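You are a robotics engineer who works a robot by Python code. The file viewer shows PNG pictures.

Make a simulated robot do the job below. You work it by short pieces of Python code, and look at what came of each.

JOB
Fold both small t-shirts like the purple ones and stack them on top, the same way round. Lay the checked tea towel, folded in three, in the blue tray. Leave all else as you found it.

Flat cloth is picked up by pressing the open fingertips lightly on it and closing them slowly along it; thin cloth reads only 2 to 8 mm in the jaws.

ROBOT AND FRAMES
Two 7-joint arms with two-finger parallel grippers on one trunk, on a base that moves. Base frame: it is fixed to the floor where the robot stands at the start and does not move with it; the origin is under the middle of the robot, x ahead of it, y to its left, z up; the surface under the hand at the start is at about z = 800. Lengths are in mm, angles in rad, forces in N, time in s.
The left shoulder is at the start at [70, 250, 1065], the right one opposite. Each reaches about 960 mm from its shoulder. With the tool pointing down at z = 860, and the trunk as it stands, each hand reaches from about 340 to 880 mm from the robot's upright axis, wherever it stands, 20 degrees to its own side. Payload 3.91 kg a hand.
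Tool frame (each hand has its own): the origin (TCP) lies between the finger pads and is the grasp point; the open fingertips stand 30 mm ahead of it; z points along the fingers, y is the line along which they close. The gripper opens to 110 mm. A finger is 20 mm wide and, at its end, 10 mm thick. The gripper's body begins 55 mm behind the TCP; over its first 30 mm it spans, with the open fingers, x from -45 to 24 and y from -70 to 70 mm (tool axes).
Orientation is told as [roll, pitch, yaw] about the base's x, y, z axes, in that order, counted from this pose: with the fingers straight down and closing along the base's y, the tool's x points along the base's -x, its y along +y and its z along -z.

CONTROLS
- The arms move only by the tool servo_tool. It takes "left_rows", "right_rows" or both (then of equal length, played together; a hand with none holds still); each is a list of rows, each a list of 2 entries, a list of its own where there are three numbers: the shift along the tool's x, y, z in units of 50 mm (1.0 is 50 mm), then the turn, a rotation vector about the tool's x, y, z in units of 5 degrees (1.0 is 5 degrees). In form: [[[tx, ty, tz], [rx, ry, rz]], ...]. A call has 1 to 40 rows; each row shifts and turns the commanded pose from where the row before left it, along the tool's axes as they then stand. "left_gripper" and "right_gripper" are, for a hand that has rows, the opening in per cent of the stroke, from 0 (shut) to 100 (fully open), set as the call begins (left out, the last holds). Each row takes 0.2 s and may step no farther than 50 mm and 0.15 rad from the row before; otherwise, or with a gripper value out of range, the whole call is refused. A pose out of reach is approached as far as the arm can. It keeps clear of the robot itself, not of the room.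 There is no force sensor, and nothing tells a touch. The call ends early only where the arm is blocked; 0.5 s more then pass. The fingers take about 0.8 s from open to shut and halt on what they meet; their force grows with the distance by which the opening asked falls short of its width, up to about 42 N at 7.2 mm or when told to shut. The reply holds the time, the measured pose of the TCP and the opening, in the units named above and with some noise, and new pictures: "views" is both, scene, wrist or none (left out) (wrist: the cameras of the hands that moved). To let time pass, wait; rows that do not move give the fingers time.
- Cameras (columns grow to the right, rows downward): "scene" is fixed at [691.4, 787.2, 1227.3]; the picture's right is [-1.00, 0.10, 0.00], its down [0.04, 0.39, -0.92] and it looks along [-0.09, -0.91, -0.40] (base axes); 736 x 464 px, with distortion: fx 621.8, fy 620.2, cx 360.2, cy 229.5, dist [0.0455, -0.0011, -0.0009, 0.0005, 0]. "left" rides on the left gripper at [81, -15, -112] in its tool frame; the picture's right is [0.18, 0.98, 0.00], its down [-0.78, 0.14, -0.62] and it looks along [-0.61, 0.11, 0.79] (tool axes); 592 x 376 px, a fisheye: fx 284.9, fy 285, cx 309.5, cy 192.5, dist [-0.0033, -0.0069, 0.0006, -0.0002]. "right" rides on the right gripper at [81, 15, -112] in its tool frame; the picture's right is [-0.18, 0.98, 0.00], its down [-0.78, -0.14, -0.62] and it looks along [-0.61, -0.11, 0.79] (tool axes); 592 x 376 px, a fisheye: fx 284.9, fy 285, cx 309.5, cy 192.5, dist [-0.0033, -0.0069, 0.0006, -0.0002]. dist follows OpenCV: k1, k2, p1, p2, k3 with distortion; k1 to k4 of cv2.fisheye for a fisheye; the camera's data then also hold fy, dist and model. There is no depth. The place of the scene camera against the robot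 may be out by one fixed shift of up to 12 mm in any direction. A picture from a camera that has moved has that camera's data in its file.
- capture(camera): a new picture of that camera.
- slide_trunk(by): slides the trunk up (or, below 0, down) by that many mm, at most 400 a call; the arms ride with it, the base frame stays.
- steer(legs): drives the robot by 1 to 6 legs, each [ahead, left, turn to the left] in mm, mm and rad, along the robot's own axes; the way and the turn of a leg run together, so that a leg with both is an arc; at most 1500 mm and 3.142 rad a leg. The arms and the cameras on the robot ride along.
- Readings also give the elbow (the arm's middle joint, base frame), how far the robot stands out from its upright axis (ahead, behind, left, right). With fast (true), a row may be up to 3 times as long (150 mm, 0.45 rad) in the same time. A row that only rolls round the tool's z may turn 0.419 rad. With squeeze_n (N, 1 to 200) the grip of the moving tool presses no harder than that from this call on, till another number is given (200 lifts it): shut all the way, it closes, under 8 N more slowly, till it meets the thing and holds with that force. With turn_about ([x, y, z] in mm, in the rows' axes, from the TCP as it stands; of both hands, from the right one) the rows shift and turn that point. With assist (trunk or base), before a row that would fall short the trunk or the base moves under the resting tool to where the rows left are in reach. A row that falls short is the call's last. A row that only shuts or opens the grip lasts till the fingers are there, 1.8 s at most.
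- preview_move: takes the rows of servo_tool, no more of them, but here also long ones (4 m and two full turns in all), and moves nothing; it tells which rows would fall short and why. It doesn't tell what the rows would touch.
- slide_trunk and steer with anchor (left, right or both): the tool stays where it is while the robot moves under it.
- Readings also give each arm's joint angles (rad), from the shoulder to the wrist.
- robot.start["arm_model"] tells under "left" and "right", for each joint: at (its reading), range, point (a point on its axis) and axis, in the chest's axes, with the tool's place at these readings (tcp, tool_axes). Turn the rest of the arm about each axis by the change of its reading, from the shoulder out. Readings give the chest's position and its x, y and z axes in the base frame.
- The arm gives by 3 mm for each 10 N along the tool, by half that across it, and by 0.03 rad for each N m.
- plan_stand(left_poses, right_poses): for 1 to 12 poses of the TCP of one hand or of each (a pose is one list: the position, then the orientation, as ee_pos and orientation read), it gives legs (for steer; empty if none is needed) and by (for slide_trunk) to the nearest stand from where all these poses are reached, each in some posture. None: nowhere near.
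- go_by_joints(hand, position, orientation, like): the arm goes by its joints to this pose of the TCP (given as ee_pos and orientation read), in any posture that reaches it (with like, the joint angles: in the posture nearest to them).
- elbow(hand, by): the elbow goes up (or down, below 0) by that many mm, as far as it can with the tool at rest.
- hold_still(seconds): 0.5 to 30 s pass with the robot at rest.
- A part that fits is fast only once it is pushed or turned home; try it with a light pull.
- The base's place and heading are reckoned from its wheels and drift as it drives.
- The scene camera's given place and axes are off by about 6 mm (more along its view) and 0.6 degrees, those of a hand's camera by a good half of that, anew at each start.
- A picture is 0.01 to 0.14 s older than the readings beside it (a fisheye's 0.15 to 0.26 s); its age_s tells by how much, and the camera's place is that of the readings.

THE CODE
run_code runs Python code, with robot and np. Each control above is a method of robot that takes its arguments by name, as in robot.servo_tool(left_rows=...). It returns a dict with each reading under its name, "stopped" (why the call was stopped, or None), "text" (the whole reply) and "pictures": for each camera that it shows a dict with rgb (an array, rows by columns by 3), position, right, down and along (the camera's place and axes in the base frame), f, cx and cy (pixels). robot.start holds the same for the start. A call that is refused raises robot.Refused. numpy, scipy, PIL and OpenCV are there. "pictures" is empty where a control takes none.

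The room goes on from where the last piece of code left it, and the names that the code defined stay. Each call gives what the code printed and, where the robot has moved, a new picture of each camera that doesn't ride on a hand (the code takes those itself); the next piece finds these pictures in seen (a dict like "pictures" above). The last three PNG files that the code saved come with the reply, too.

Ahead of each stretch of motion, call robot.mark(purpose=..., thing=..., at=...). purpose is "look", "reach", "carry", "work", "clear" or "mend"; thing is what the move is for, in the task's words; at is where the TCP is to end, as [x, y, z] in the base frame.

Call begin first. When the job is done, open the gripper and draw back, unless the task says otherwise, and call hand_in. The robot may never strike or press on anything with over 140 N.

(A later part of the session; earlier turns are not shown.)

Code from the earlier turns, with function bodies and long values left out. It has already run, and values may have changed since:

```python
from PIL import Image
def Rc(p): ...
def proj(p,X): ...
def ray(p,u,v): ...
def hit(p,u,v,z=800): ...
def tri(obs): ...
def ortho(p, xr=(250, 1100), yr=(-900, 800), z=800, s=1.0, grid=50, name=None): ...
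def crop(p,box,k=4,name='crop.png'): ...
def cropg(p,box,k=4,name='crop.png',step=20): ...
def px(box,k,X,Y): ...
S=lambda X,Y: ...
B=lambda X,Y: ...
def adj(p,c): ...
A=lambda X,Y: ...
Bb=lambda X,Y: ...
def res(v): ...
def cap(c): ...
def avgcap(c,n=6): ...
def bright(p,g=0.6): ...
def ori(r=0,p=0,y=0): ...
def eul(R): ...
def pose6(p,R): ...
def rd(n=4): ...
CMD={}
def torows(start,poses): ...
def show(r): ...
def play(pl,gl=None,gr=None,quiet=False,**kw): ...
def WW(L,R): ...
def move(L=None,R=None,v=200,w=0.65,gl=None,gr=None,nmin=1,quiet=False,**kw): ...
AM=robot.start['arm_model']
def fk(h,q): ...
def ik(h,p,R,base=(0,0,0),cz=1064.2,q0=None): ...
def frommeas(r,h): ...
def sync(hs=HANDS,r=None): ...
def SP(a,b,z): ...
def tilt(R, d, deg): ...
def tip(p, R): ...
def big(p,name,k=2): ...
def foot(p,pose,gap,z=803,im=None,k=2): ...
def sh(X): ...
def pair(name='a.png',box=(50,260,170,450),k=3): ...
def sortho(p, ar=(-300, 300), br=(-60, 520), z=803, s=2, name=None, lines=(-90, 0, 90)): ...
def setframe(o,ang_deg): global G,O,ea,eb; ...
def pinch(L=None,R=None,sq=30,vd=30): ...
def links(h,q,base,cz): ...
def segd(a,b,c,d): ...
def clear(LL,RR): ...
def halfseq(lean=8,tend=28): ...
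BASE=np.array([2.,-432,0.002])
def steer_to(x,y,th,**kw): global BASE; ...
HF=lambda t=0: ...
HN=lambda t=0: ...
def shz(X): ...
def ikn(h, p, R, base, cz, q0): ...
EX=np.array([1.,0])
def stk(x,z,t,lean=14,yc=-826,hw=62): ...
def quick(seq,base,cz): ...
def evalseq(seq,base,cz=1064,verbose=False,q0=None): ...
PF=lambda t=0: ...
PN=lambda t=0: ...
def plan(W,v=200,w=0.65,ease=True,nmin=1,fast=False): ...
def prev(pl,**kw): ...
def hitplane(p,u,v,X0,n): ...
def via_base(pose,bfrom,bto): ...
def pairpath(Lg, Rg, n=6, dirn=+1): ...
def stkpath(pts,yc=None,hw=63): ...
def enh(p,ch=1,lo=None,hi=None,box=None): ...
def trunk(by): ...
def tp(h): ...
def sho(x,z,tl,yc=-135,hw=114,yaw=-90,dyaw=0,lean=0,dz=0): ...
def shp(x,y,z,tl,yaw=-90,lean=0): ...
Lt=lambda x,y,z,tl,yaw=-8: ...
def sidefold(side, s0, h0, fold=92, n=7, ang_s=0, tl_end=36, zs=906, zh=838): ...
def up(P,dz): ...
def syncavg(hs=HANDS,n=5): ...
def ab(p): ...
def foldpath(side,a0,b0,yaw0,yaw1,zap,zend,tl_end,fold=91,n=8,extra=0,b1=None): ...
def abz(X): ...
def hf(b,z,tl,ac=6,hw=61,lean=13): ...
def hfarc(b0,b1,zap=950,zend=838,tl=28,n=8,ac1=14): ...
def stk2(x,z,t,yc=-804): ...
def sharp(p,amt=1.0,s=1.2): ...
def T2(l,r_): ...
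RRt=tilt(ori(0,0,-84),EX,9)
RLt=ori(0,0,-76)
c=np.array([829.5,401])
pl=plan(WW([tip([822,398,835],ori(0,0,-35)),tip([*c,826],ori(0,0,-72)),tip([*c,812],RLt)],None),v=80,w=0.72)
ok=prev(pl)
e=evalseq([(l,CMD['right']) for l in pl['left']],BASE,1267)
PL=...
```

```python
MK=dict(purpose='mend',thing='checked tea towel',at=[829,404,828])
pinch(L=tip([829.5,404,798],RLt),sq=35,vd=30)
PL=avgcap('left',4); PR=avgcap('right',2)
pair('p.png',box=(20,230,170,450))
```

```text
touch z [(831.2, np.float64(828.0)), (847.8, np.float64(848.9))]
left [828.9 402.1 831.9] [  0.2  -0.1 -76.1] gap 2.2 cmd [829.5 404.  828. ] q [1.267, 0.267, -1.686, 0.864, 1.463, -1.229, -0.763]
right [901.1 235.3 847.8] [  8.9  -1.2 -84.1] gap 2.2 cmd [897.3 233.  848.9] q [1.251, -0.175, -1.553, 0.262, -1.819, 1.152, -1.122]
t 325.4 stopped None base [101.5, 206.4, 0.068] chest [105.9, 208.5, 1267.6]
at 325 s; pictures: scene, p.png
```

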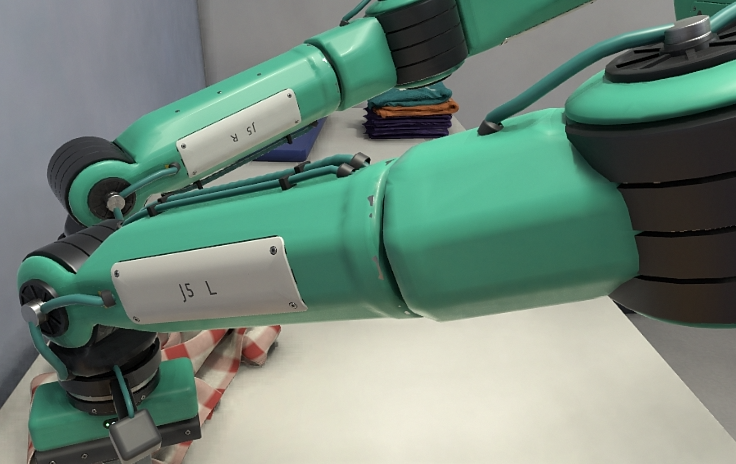

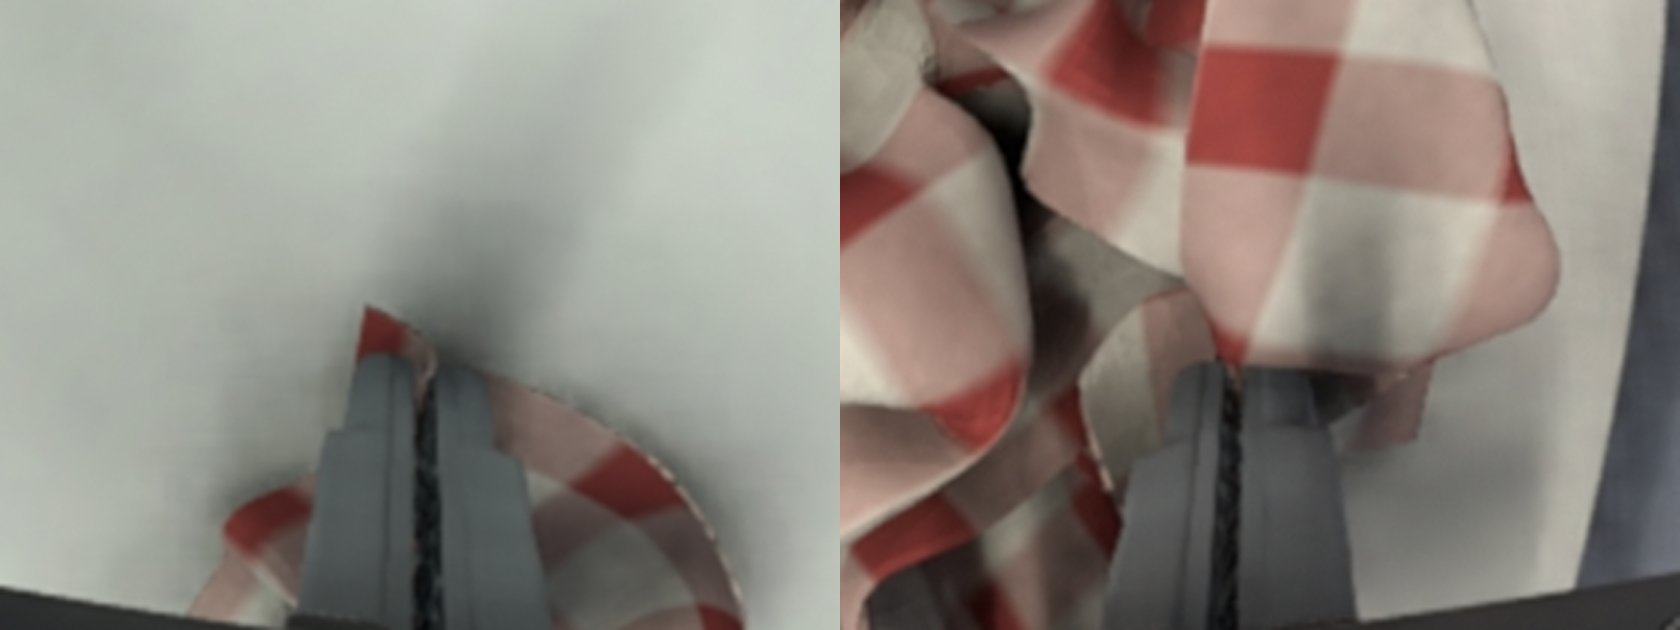

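```python
def tw(x,yl,yr,z,tl=10,yawl=-160,yawr=-90,xr=None):
    return tip([x,yl,z],tilt(ori(0,0,yawl),EX,tl)),tip([x if xr is None else xr,yr,z],tilt(ori(0,0,yawr),EX,tl))
pts=[(tip([826,402,835],ori(0,0,-80)),tip([898,228,855],RRt)),tw(800,385,180,930,6,-110,-86,xr=850),tw(760,330,105,1040,10,-145,-90,xr=775),tw(735,270,35,1130,14,-165,-90)]
pl=plan(WW([p[0] for p in pts],[p[1] for p in pts]),v=[90,180,200,180],w=0.7)
ok=prev(pl); e=evalseq(list(zip(pl['left'],pl['right'])),BASE,1267); print(e)
if ok and e[0]>3:
    robot.mark(purpose='work',thing='checked tea towel (spread)',at=[float(v) for v in pts[-1][0][0]])
    play(pl)
    PS=avgcap('scene',2); PL=cap('left'); PR=cap('right')
    big(PS,'s.png',2); big(PL,'l.png',2); big(PR,'r.png',2)
```

```text
15 rows: every row is in reach
(24, 0.0, -288)
left [ 725.3  266.5 1156.2] [   3.8   13.5 -164.5] gap 2.2 cmd [ 727.7  270.  1159.1] q [1.74, 0.353, -1.597, 1.621, 1.496, -1.504, -1.67]
right [ 728.8   36.  1160.4] [ 13.8   0.  -89.9] gap 2.2 cmd [ 727.7   35.  1159.1] q [1.616, 0.773, -1.421, 1.824, -1.714, 1.63, -0.473]
t 329.4 stopped None base [101.5, 206.4, 0.067] chest [104.8, 206.9, 1266.3]
at 330 s; pictures: scene, s.png, l.png, r.png
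```

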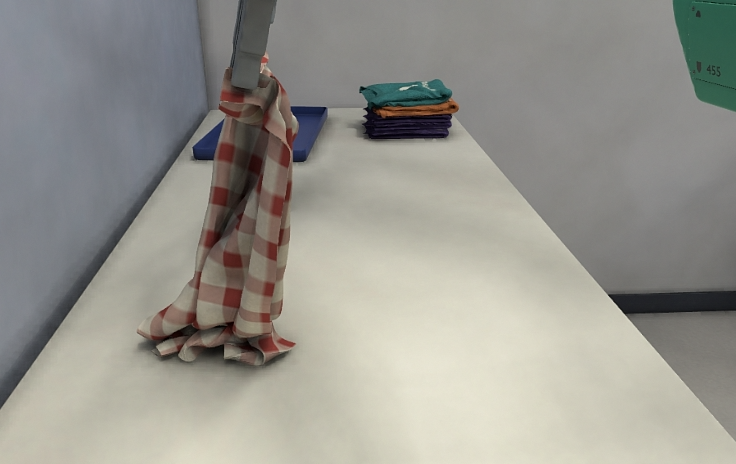

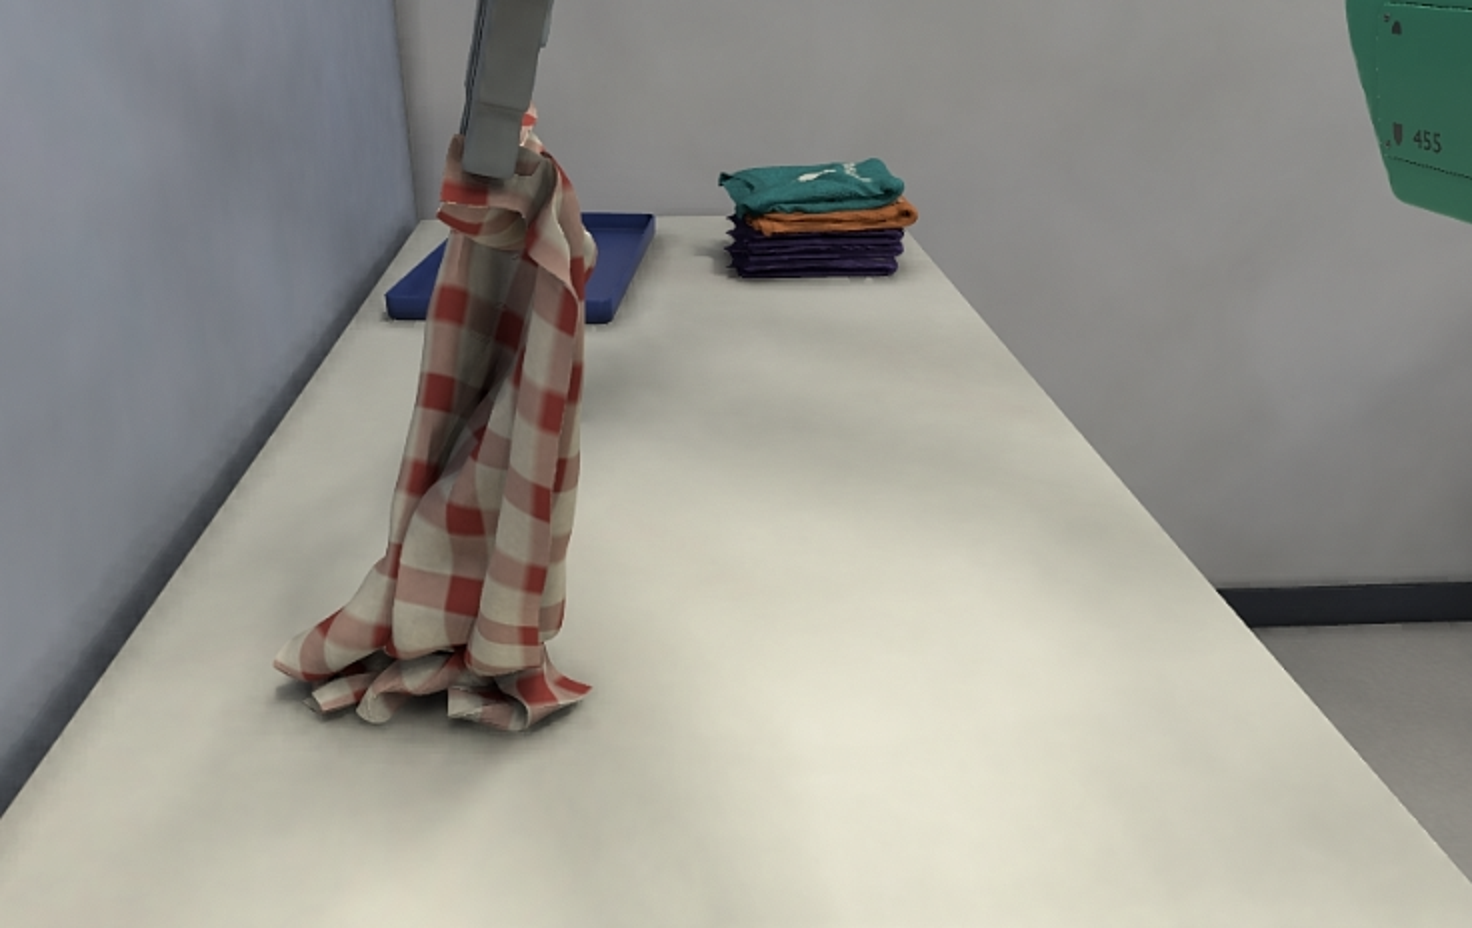

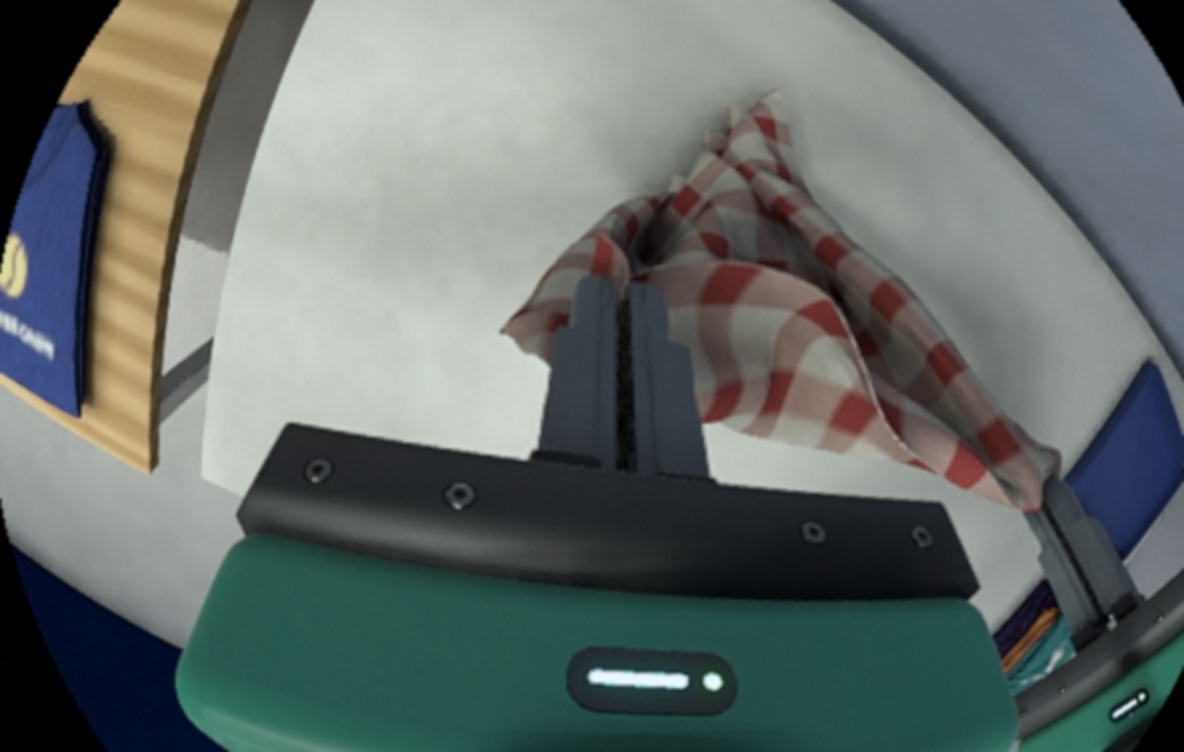

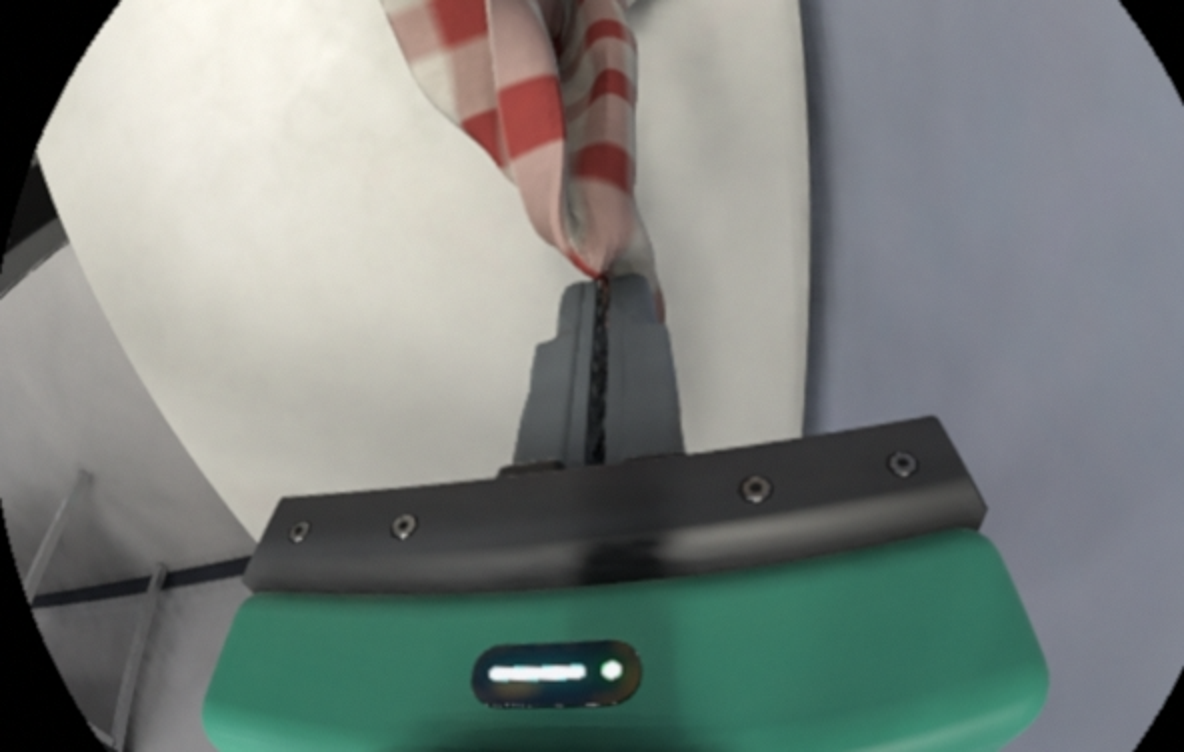

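```python
pts=[tw(760,275,33,1230,18,-172,-90),tw(800,277,33,1325,22,-178,-90)]
pl=plan(WW([p[0] for p in pts],[p[1] for p in pts]),v=170,w=0.7)
ok=prev(pl); e=evalseq(list(zip(pl['left'],pl['right'])),BASE,1267); print(e)
if ok and e[0]>3:
    robot.mark(purpose='work',thing='checked tea towel (spread)',at=[float(v) for v in pts[-1][0][0]])
    play(pl)
    PS=avgcap('scene',2); PL=cap('left'); PR=cap('right')
    big(PS,'s.png',2); big(PL,'l.png',2); big(PR,'r.png',2)
```

```text
7 rows: every row is in reach
(52, 0.0, -287)
left [ 785.3  274.9 1351. ] [   0.9   22.1 -178. ] gap 2.2 cmd [ 788.8  277.  1352.8] q [1.976, 0.262, -1.494, 1.288, 1.578, -1.628, -2.14]
right [ 790.    31.6 1354.9] [ 21.9   0.1 -90.2] gap 2.2 cmd [ 788.8   33.  1352.8] q [1.885, 0.635, -1.333, 1.491, -1.663, 1.78, -0.67]
t 332.0 stopped None base [101.5, 206.5, 0.068] chest [105.4, 207.0, 1267.9]
at 332 s; pictures: scene, s.png, l.png, r.png
```

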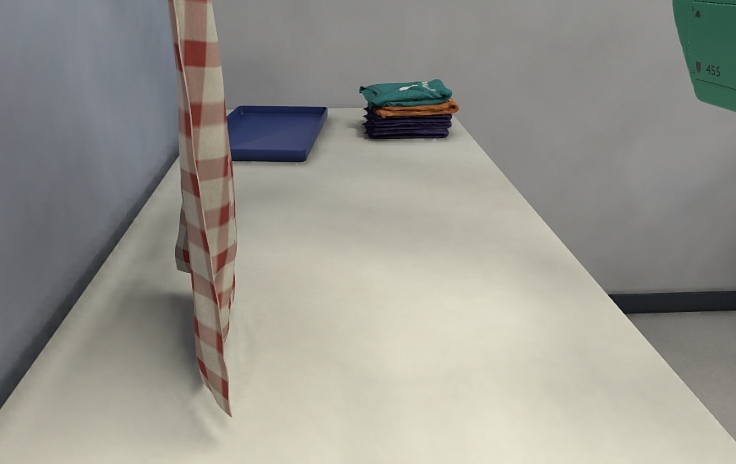

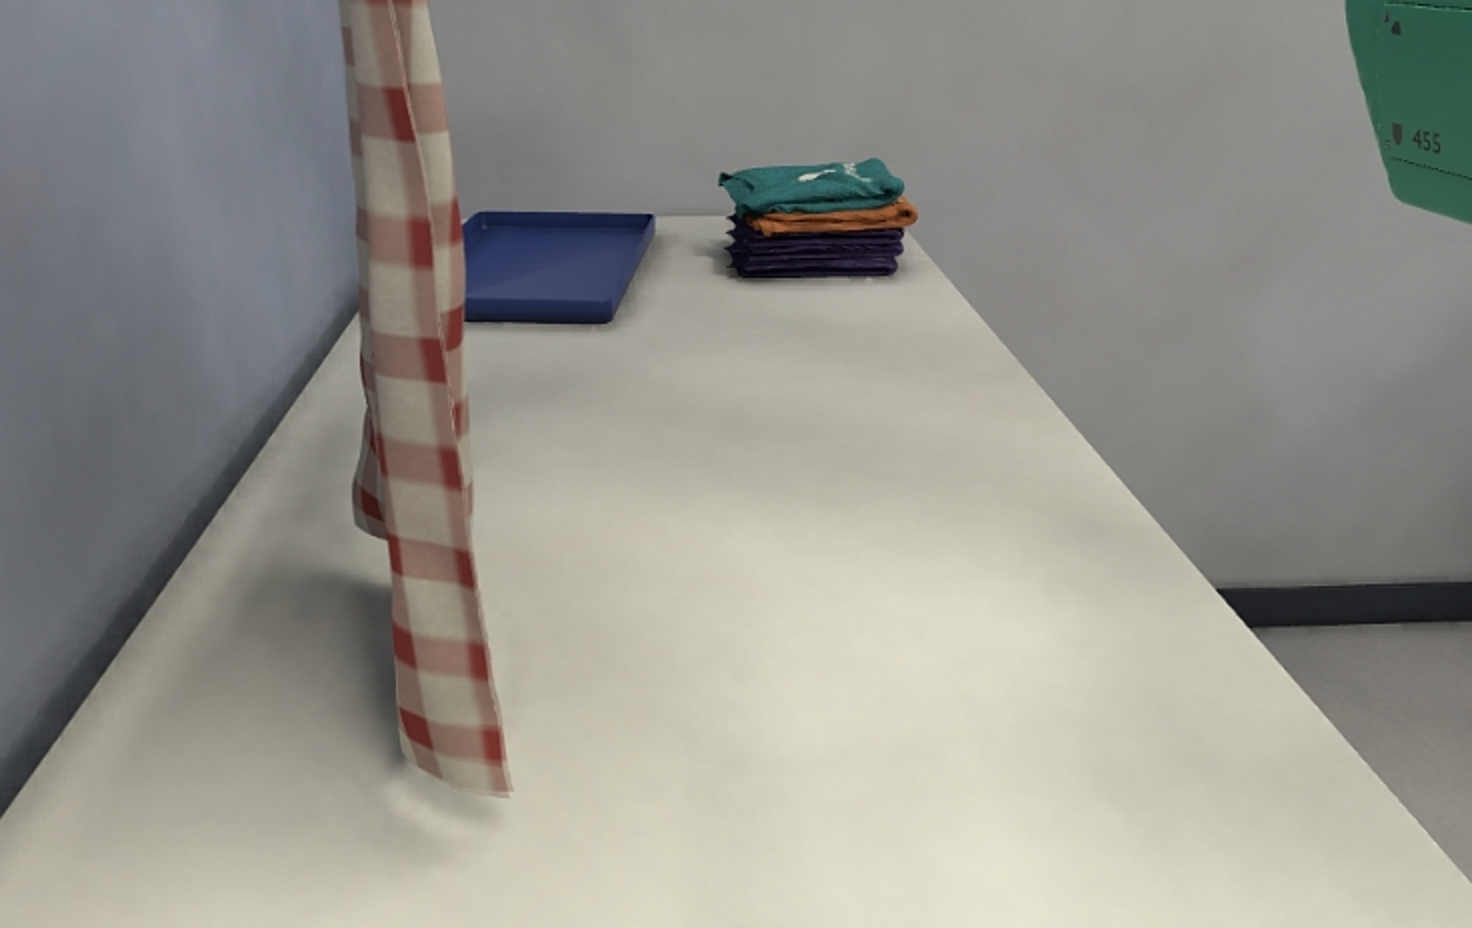

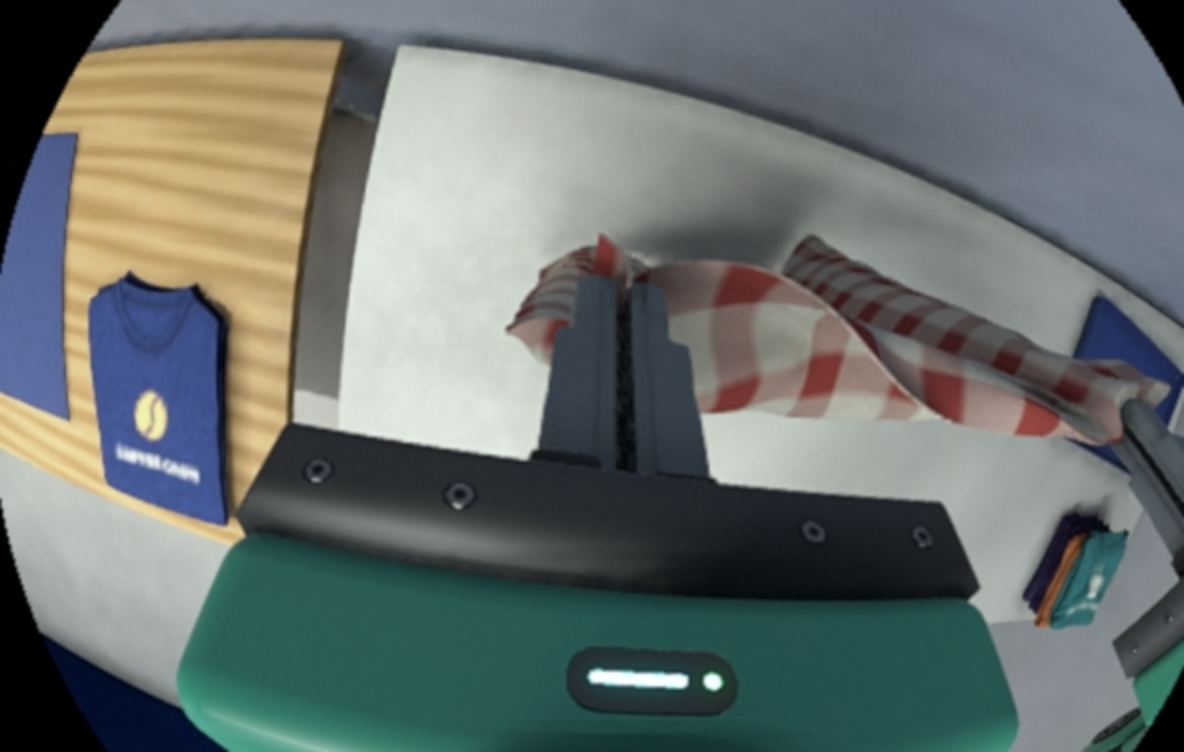

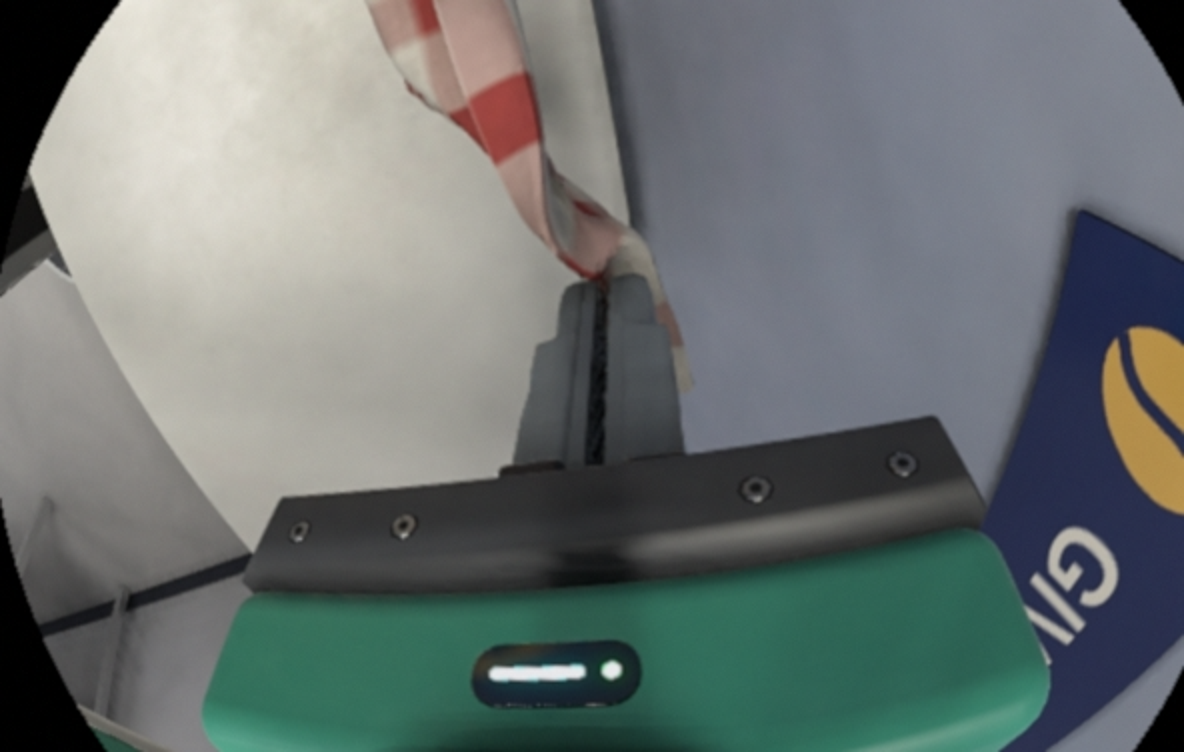

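```python
PS=avgcap('scene',3); PL=avgcap('left',3); PR=avgcap('right',3)
cropg(PS,(140,0,280,450),3,'c.png',20)
cropg(sharp(bright(PL,0.8)),(240,100,592,240),5,'l.png',20)
for y in (290,310):
    print([hitplane(PS,u,v,np.array([0,y,0.]),np.array([0,1.,0])).round()[[0,2]].tolist() for u,v in ((198,57),(210,121),(217,181),(224,233),(232,285),(240,330),(246,372),(255,398))])
```

```text
[[765.0, 1154.0], [761.0, 1104.0], [760.0, 1053.0], [759.0, 1005.0], [756.0, 954.0], [753.0, 905.0], [751.0, 857.0], [745.0, 826.0]]
[[761.0, 1157.0], [758.0, 1109.0], [757.0, 1060.0], [756.0, 1014.0], [753.0, 964.0], [750.0, 918.0], [748.0, 872.0], [742.0, 842.0]]
at 335 s; pictures: c.png, l.png
```

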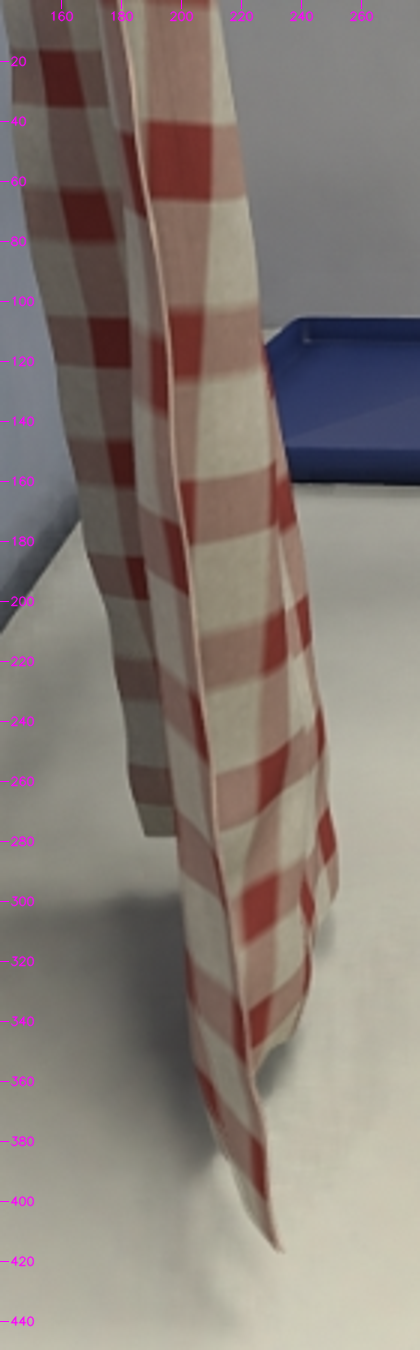

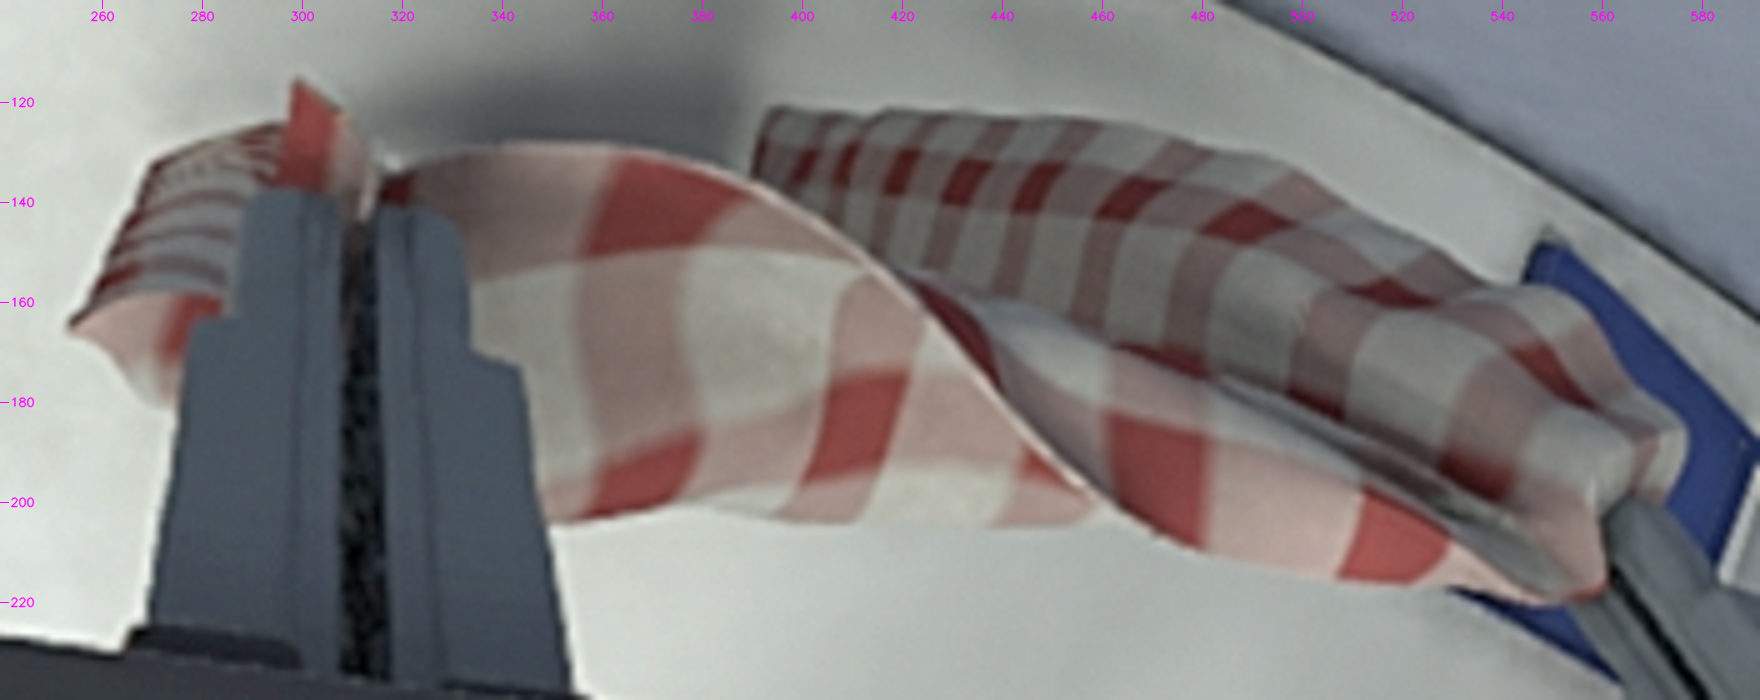

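```python
def tw2(x,z,tl): return tw(x,282,30,z,tl,-180,-90)
pts=[tw2(870,1328,26),tw2(885,1322,26)]
pl=plan(WW([p[0] for p in pts],[p[1] for p in pts]),v=[90,50],w=0.7)
ok=prev(pl)
pts2=[tw2(850,1292,24),tw2(760,1222,22),tw2(640,1125,20),tw2(540,1045,18),tw2(465,985,16)]
e=evalseq(list(zip(pl['left'],pl['right']))+pts2,BASE,1267); print(e)
if ok and e[0]>3 and e[1]<2:
    robot.mark(purpose='work',thing='checked tea towel (spread)',at=[float(v) for v in pts2[-1][0][0]])
    play(pl,quiet=True)
    pl=plan(WW([p[0] for p in pts2],[p[1] for p in pts2]),v=[130,170,170,160,120],w=0.7)
    if prev(pl):
        play(pl)
        PS=avgcap('scene',3); PL=avgcap('left',3); PR=avgcap('right',3)
        big(PS,'s.png',2); ortho(PS,(380,900),(-100,420),802,2,name='o.png'); Image.fromarray(np.vstack([PL['rgb'],PR['rgb']])).resize((888,1128),Image.BICUBIC).save('l.png')
```

```text
7 rows: every row is in reach
(63, 46.8, -340)
at 336 s; pictures: scene
```

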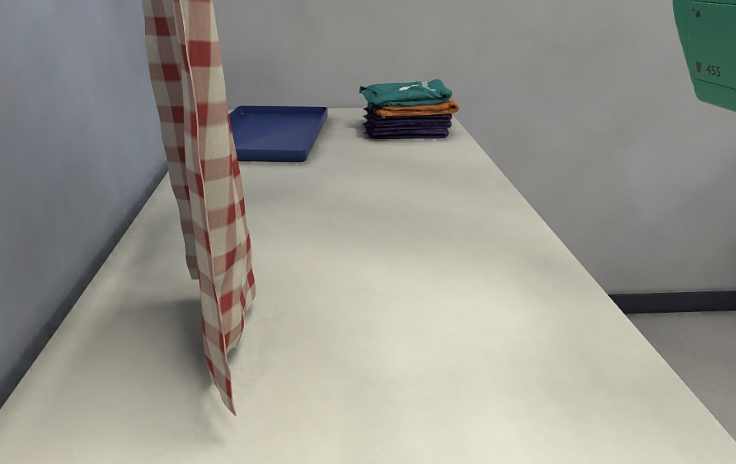

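```python
evalseq(pts+pts2,BASE,1267,verbose=True); print(np.round(AM['left']['range'],2))
```

```text
[ 857.  282. 1355.] [ 1.98  0.17 -1.58  1.03  1.56 -1.51 -2.34] [ 857.   30. 1355.] [ 1.94  0.57 -1.49  1.29 -1.67  1.61 -0.79] clear 69 err 0.0 elbow [ 529. -216. 1394.]
[ 872.  282. 1349.] [ 1.98  0.14 -1.63  0.96  1.6  -1.48 -2.38] [ 872.   30. 1349.] [ 1.99  0.54 -1.62  1.23 -1.6   1.52 -0.82] clear 69 err 0.0 elbow [ 526. -208. 1412.]
[ 838.  282. 1319.] [ 1.98  0.22 -1.65  1.16  1.61 -1.47 -2.27] [ 838.   30. 1319.] [ 1.99  0.61 -1.65  1.4  -1.57  1.52 -0.73] clear 69 err 0.0 elbow [ 515. -233. 1405.]
[ 749.  282. 1250.] [ 1.95  0.37 -1.68  1.58  1.58 -1.44 -1.99] [ 749.   30. 1250.] [ 1.94  0.77 -1.65  1.78 -1.61  1.51 -0.5 ] clear 69 err 0.0 elbow [ 490. -285. 1375.]
[ 630.  282. 1153.] [ 1.83  0.47 -1.68  2.01  1.44 -1.45 -1.65] [ 630.   30. 1153.] [ 1.81  0.91 -1.65  2.2  -1.73  1.5  -0.21] clear 69 err 0.0 elbow [ 465. -327. 1327.]
[ 531.  282. 1074.] [ 1.65  0.47 -1.69  2.28  1.26 -1.51 -1.38] [ 531.   30. 1074.] [ 1.59  0.96 -1.65  2.48 -1.92  1.53  0.03] clear 69 err 0.0 elbow [ 458. -340. 1272.]
[ 457.  282. 1014.] [ 1.43  0.44 -1.71  2.42  1.08 -1.63 -1.22] [ 457.   30. 1014.] [ 1.57  0.88 -1.87  2.51 -1.98  1.46  0.18] clear 66 err 46.8 elbow [ 481. -318. 1262.]
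[[-1.15  2.97]
 [-0.4   2.57]
 [-2.57  2.57]
 [ 0.03  2.51]
 [-2.86  2.86]
 [-2.01  2.01]
 [-3.    3.  ]]
at 336 s; pictures: none, as the robot has not moved
```

```python
def tw2(x,z,tl,yc=236,hw=126): return tw(x,yc+hw,yc-hw,z,tl,-180,-90)
pts=[tw2(845,1330,25,200),tw2(885,1322,26)]
pl=plan(WW([p[0] for p in pts],[p[1] for p in pts]),v=[85,60],w=0.7)
ok=prev(pl)
pts2=[tw2(850,1292,24),tw2(760,1222,21),tw2(640,1125,16),tw2(545,1045,11),tw2(475,985,6)]
e=evalseq(list(zip(pl['left'],pl['right']))+pts2,BASE,1267); print(e)
if ok and e[0]>3 and e[1]<2:
    robot.mark(purpose='work',thing='checked tea towel (spread)',at=[float(v) for v in pts2[-1][0][0]])
    play(pl,quiet=True)
    pl=plan(WW([p[0] for p in pts2],[p[1] for p in pts2]),v=[130,170,170,160,120],w=0.7)
    if prev(pl):
        play(pl)
        PS=avgcap('scene',3); PL=avgcap('left',3); PR=avgcap('right',3)
        big(PS,'s.png',2); a=ortho(PL,(380,900),(0,480),802,1.7); b=ortho(PR,(380,900),(0,480),802,1.7); Image.fromarray(np.hstack([a,b])).save('o.png'); Image.fromarray(np.vstack([PL['rgb'],PR['rgb']])).resize((888,1128),Image.BICUBIC).save('l.png')
```

```text
10 rows: every row is in reach
(62, 0.0, -259)
19 rows: every row is in reach
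left [ 468.3  359.2 1013.1] [  0.    6.2 180. ] gap 2.2 cmd [ 471.9  362.  1014.8] q [1.545, 0.707, -1.766, 2.407, 1.286, -1.454, -1.482]
right [ 471.3  111.1 1015.4] [  6.1  -0.1 -90. ] gap 2.2 cmd [ 471.9  110.  1014.8] q [1.379, 0.679, -1.6, 2.431, -1.887, 1.614, 0.244]
t 343.4 stopped None base [101.5, 206.4, 0.068] chest [103.3, 207.3, 1267.7]
at 344 s; pictures: scene, s.png, o.png, l.png
```

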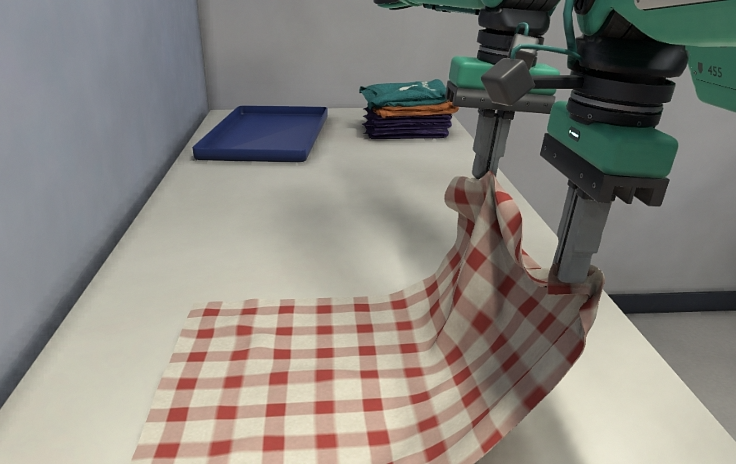

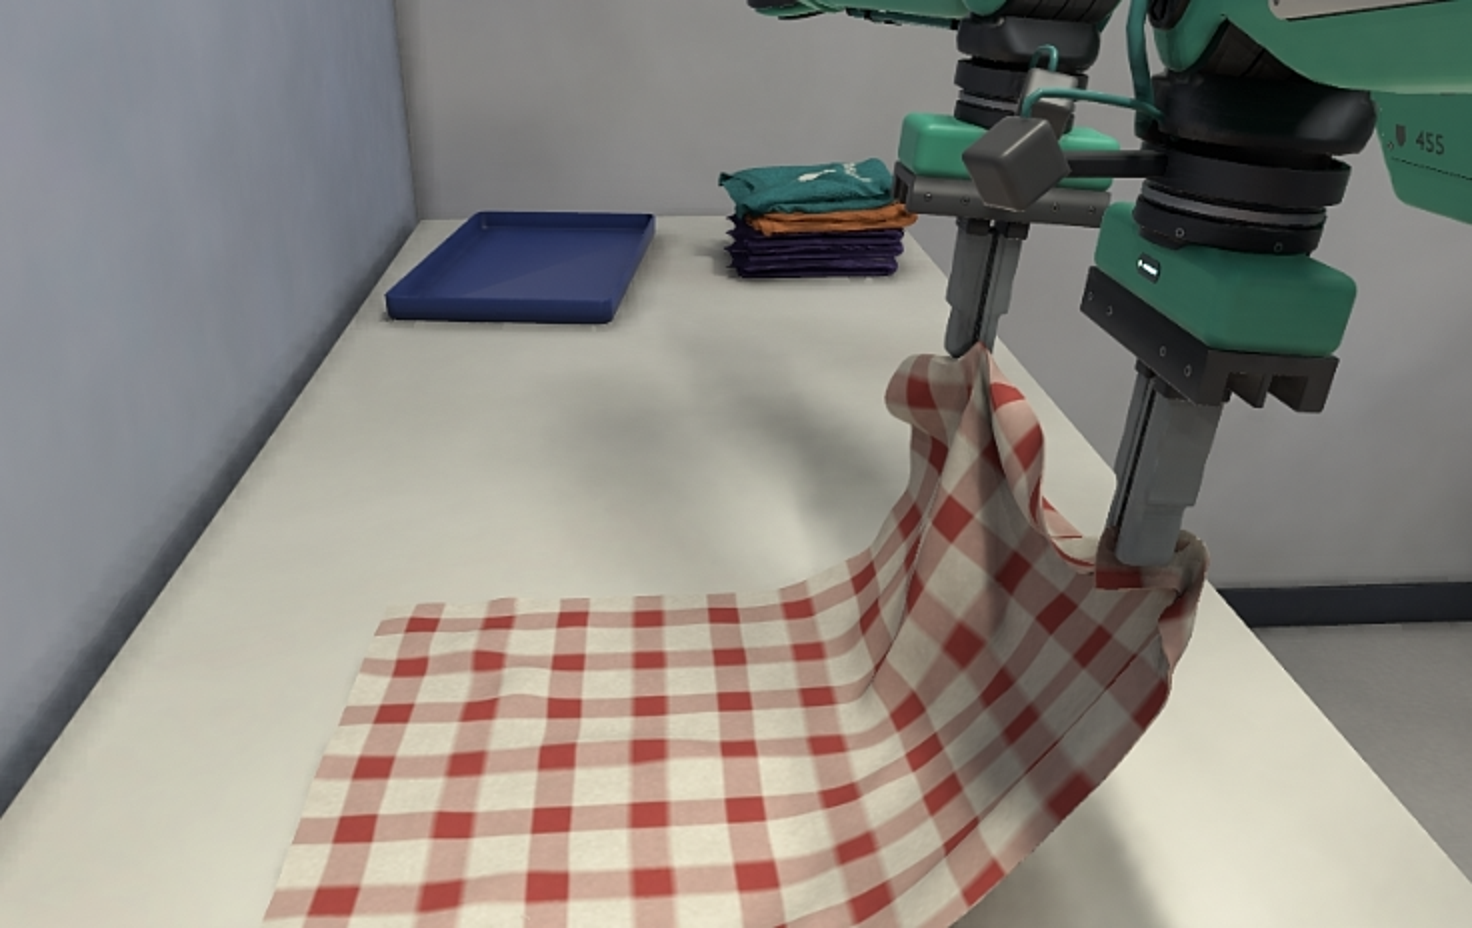

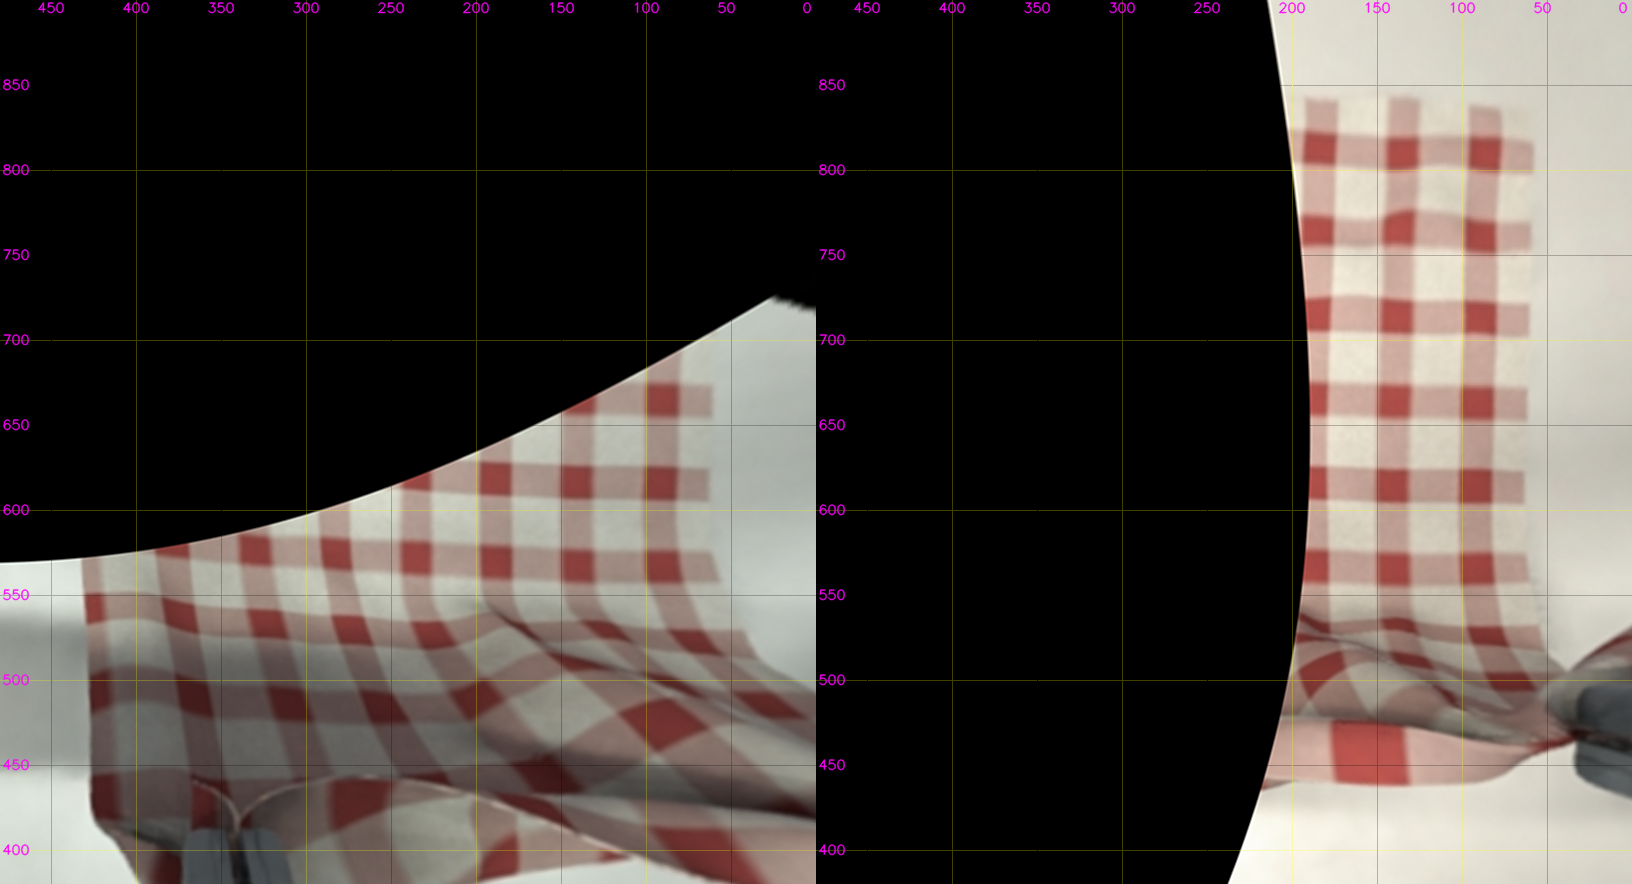

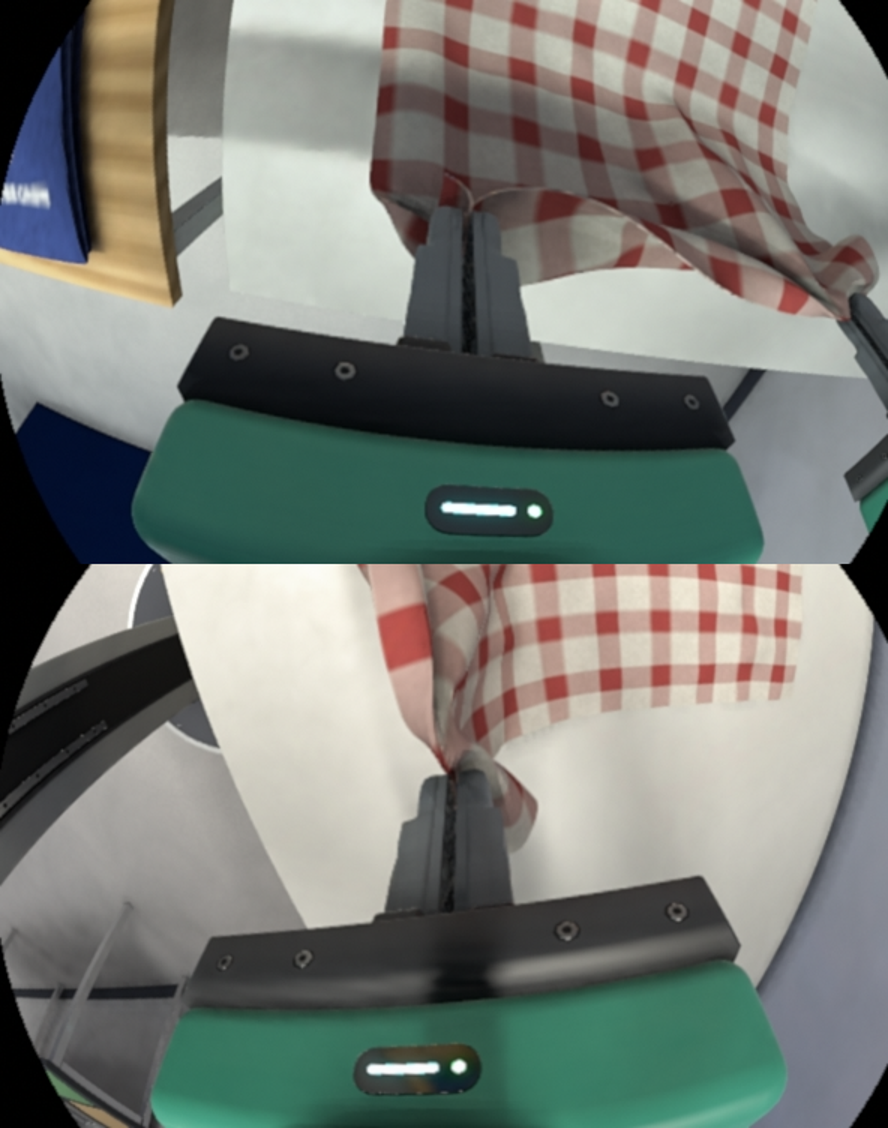

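```python
def tw3(x,z,tl,yl,yr): return tw(x,yl,yr,z,tl,-180,-90)
pts=[tw3(478,962,3,378,94),tw3(492,948,0,384,88),tw3(530,942,-4,386,87),tw3(580,914,-10,386,87),tw3(622,866,-16,386,86),tw3(642,824,-20,386,86)]
pl=plan(WW([p[0] for p in pts],[p[1] for p in pts]),v=[70,80,110,120,110,80],w=0.7)
ok=prev(pl); e=evalseq(list(zip(pl['left'],pl['right'])),BASE,1267); print(e)
if ok and e[0]>3:
    robot.mark(purpose='work',thing='checked tea towel (first third)',at=[float(v) for v in pts[-1][0][0]])
    play(pl)
    PS=avgcap('scene',3); PL=avgcap('left',3); PR=avgcap('right',3)
    big(PS,'s.png',2); a=ortho(PL,(420,900),(0,480),804,1.7); b=ortho(PR,(420,900),(0,480),804,1.7); Image.fromarray(np.hstack([a,b])).save('o.png'); Image.fromarray(np.vstack([PL['rgb'],PR['rgb']])).resize((888,1128),Image.BICUBIC).save('l.png')
```

```text
15 rows: every row is in reach
(78, 0.0, -282)
left [650.3 377.8 851.3] [  1.5 -19.7 179.4] gap 2.4 cmd [652.3 386.  852.2] q [1.311, 0.476, -1.794, 1.428, 1.67, -1.398, -2.279]
right [651.7  92.5 851.5] [-19.6   1.1 -90.4] gap 2.2 cmd [652.3  86.  852.2] q [1.192, 0.562, -1.621, 1.506, -1.576, 1.459, -0.567]
t 347.3 stopped None base [101.5, 206.4, 0.068] chest [105.3, 207.4, 1267.1]
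at 347 s; pictures: scene, s.png, o.png, l.png
```

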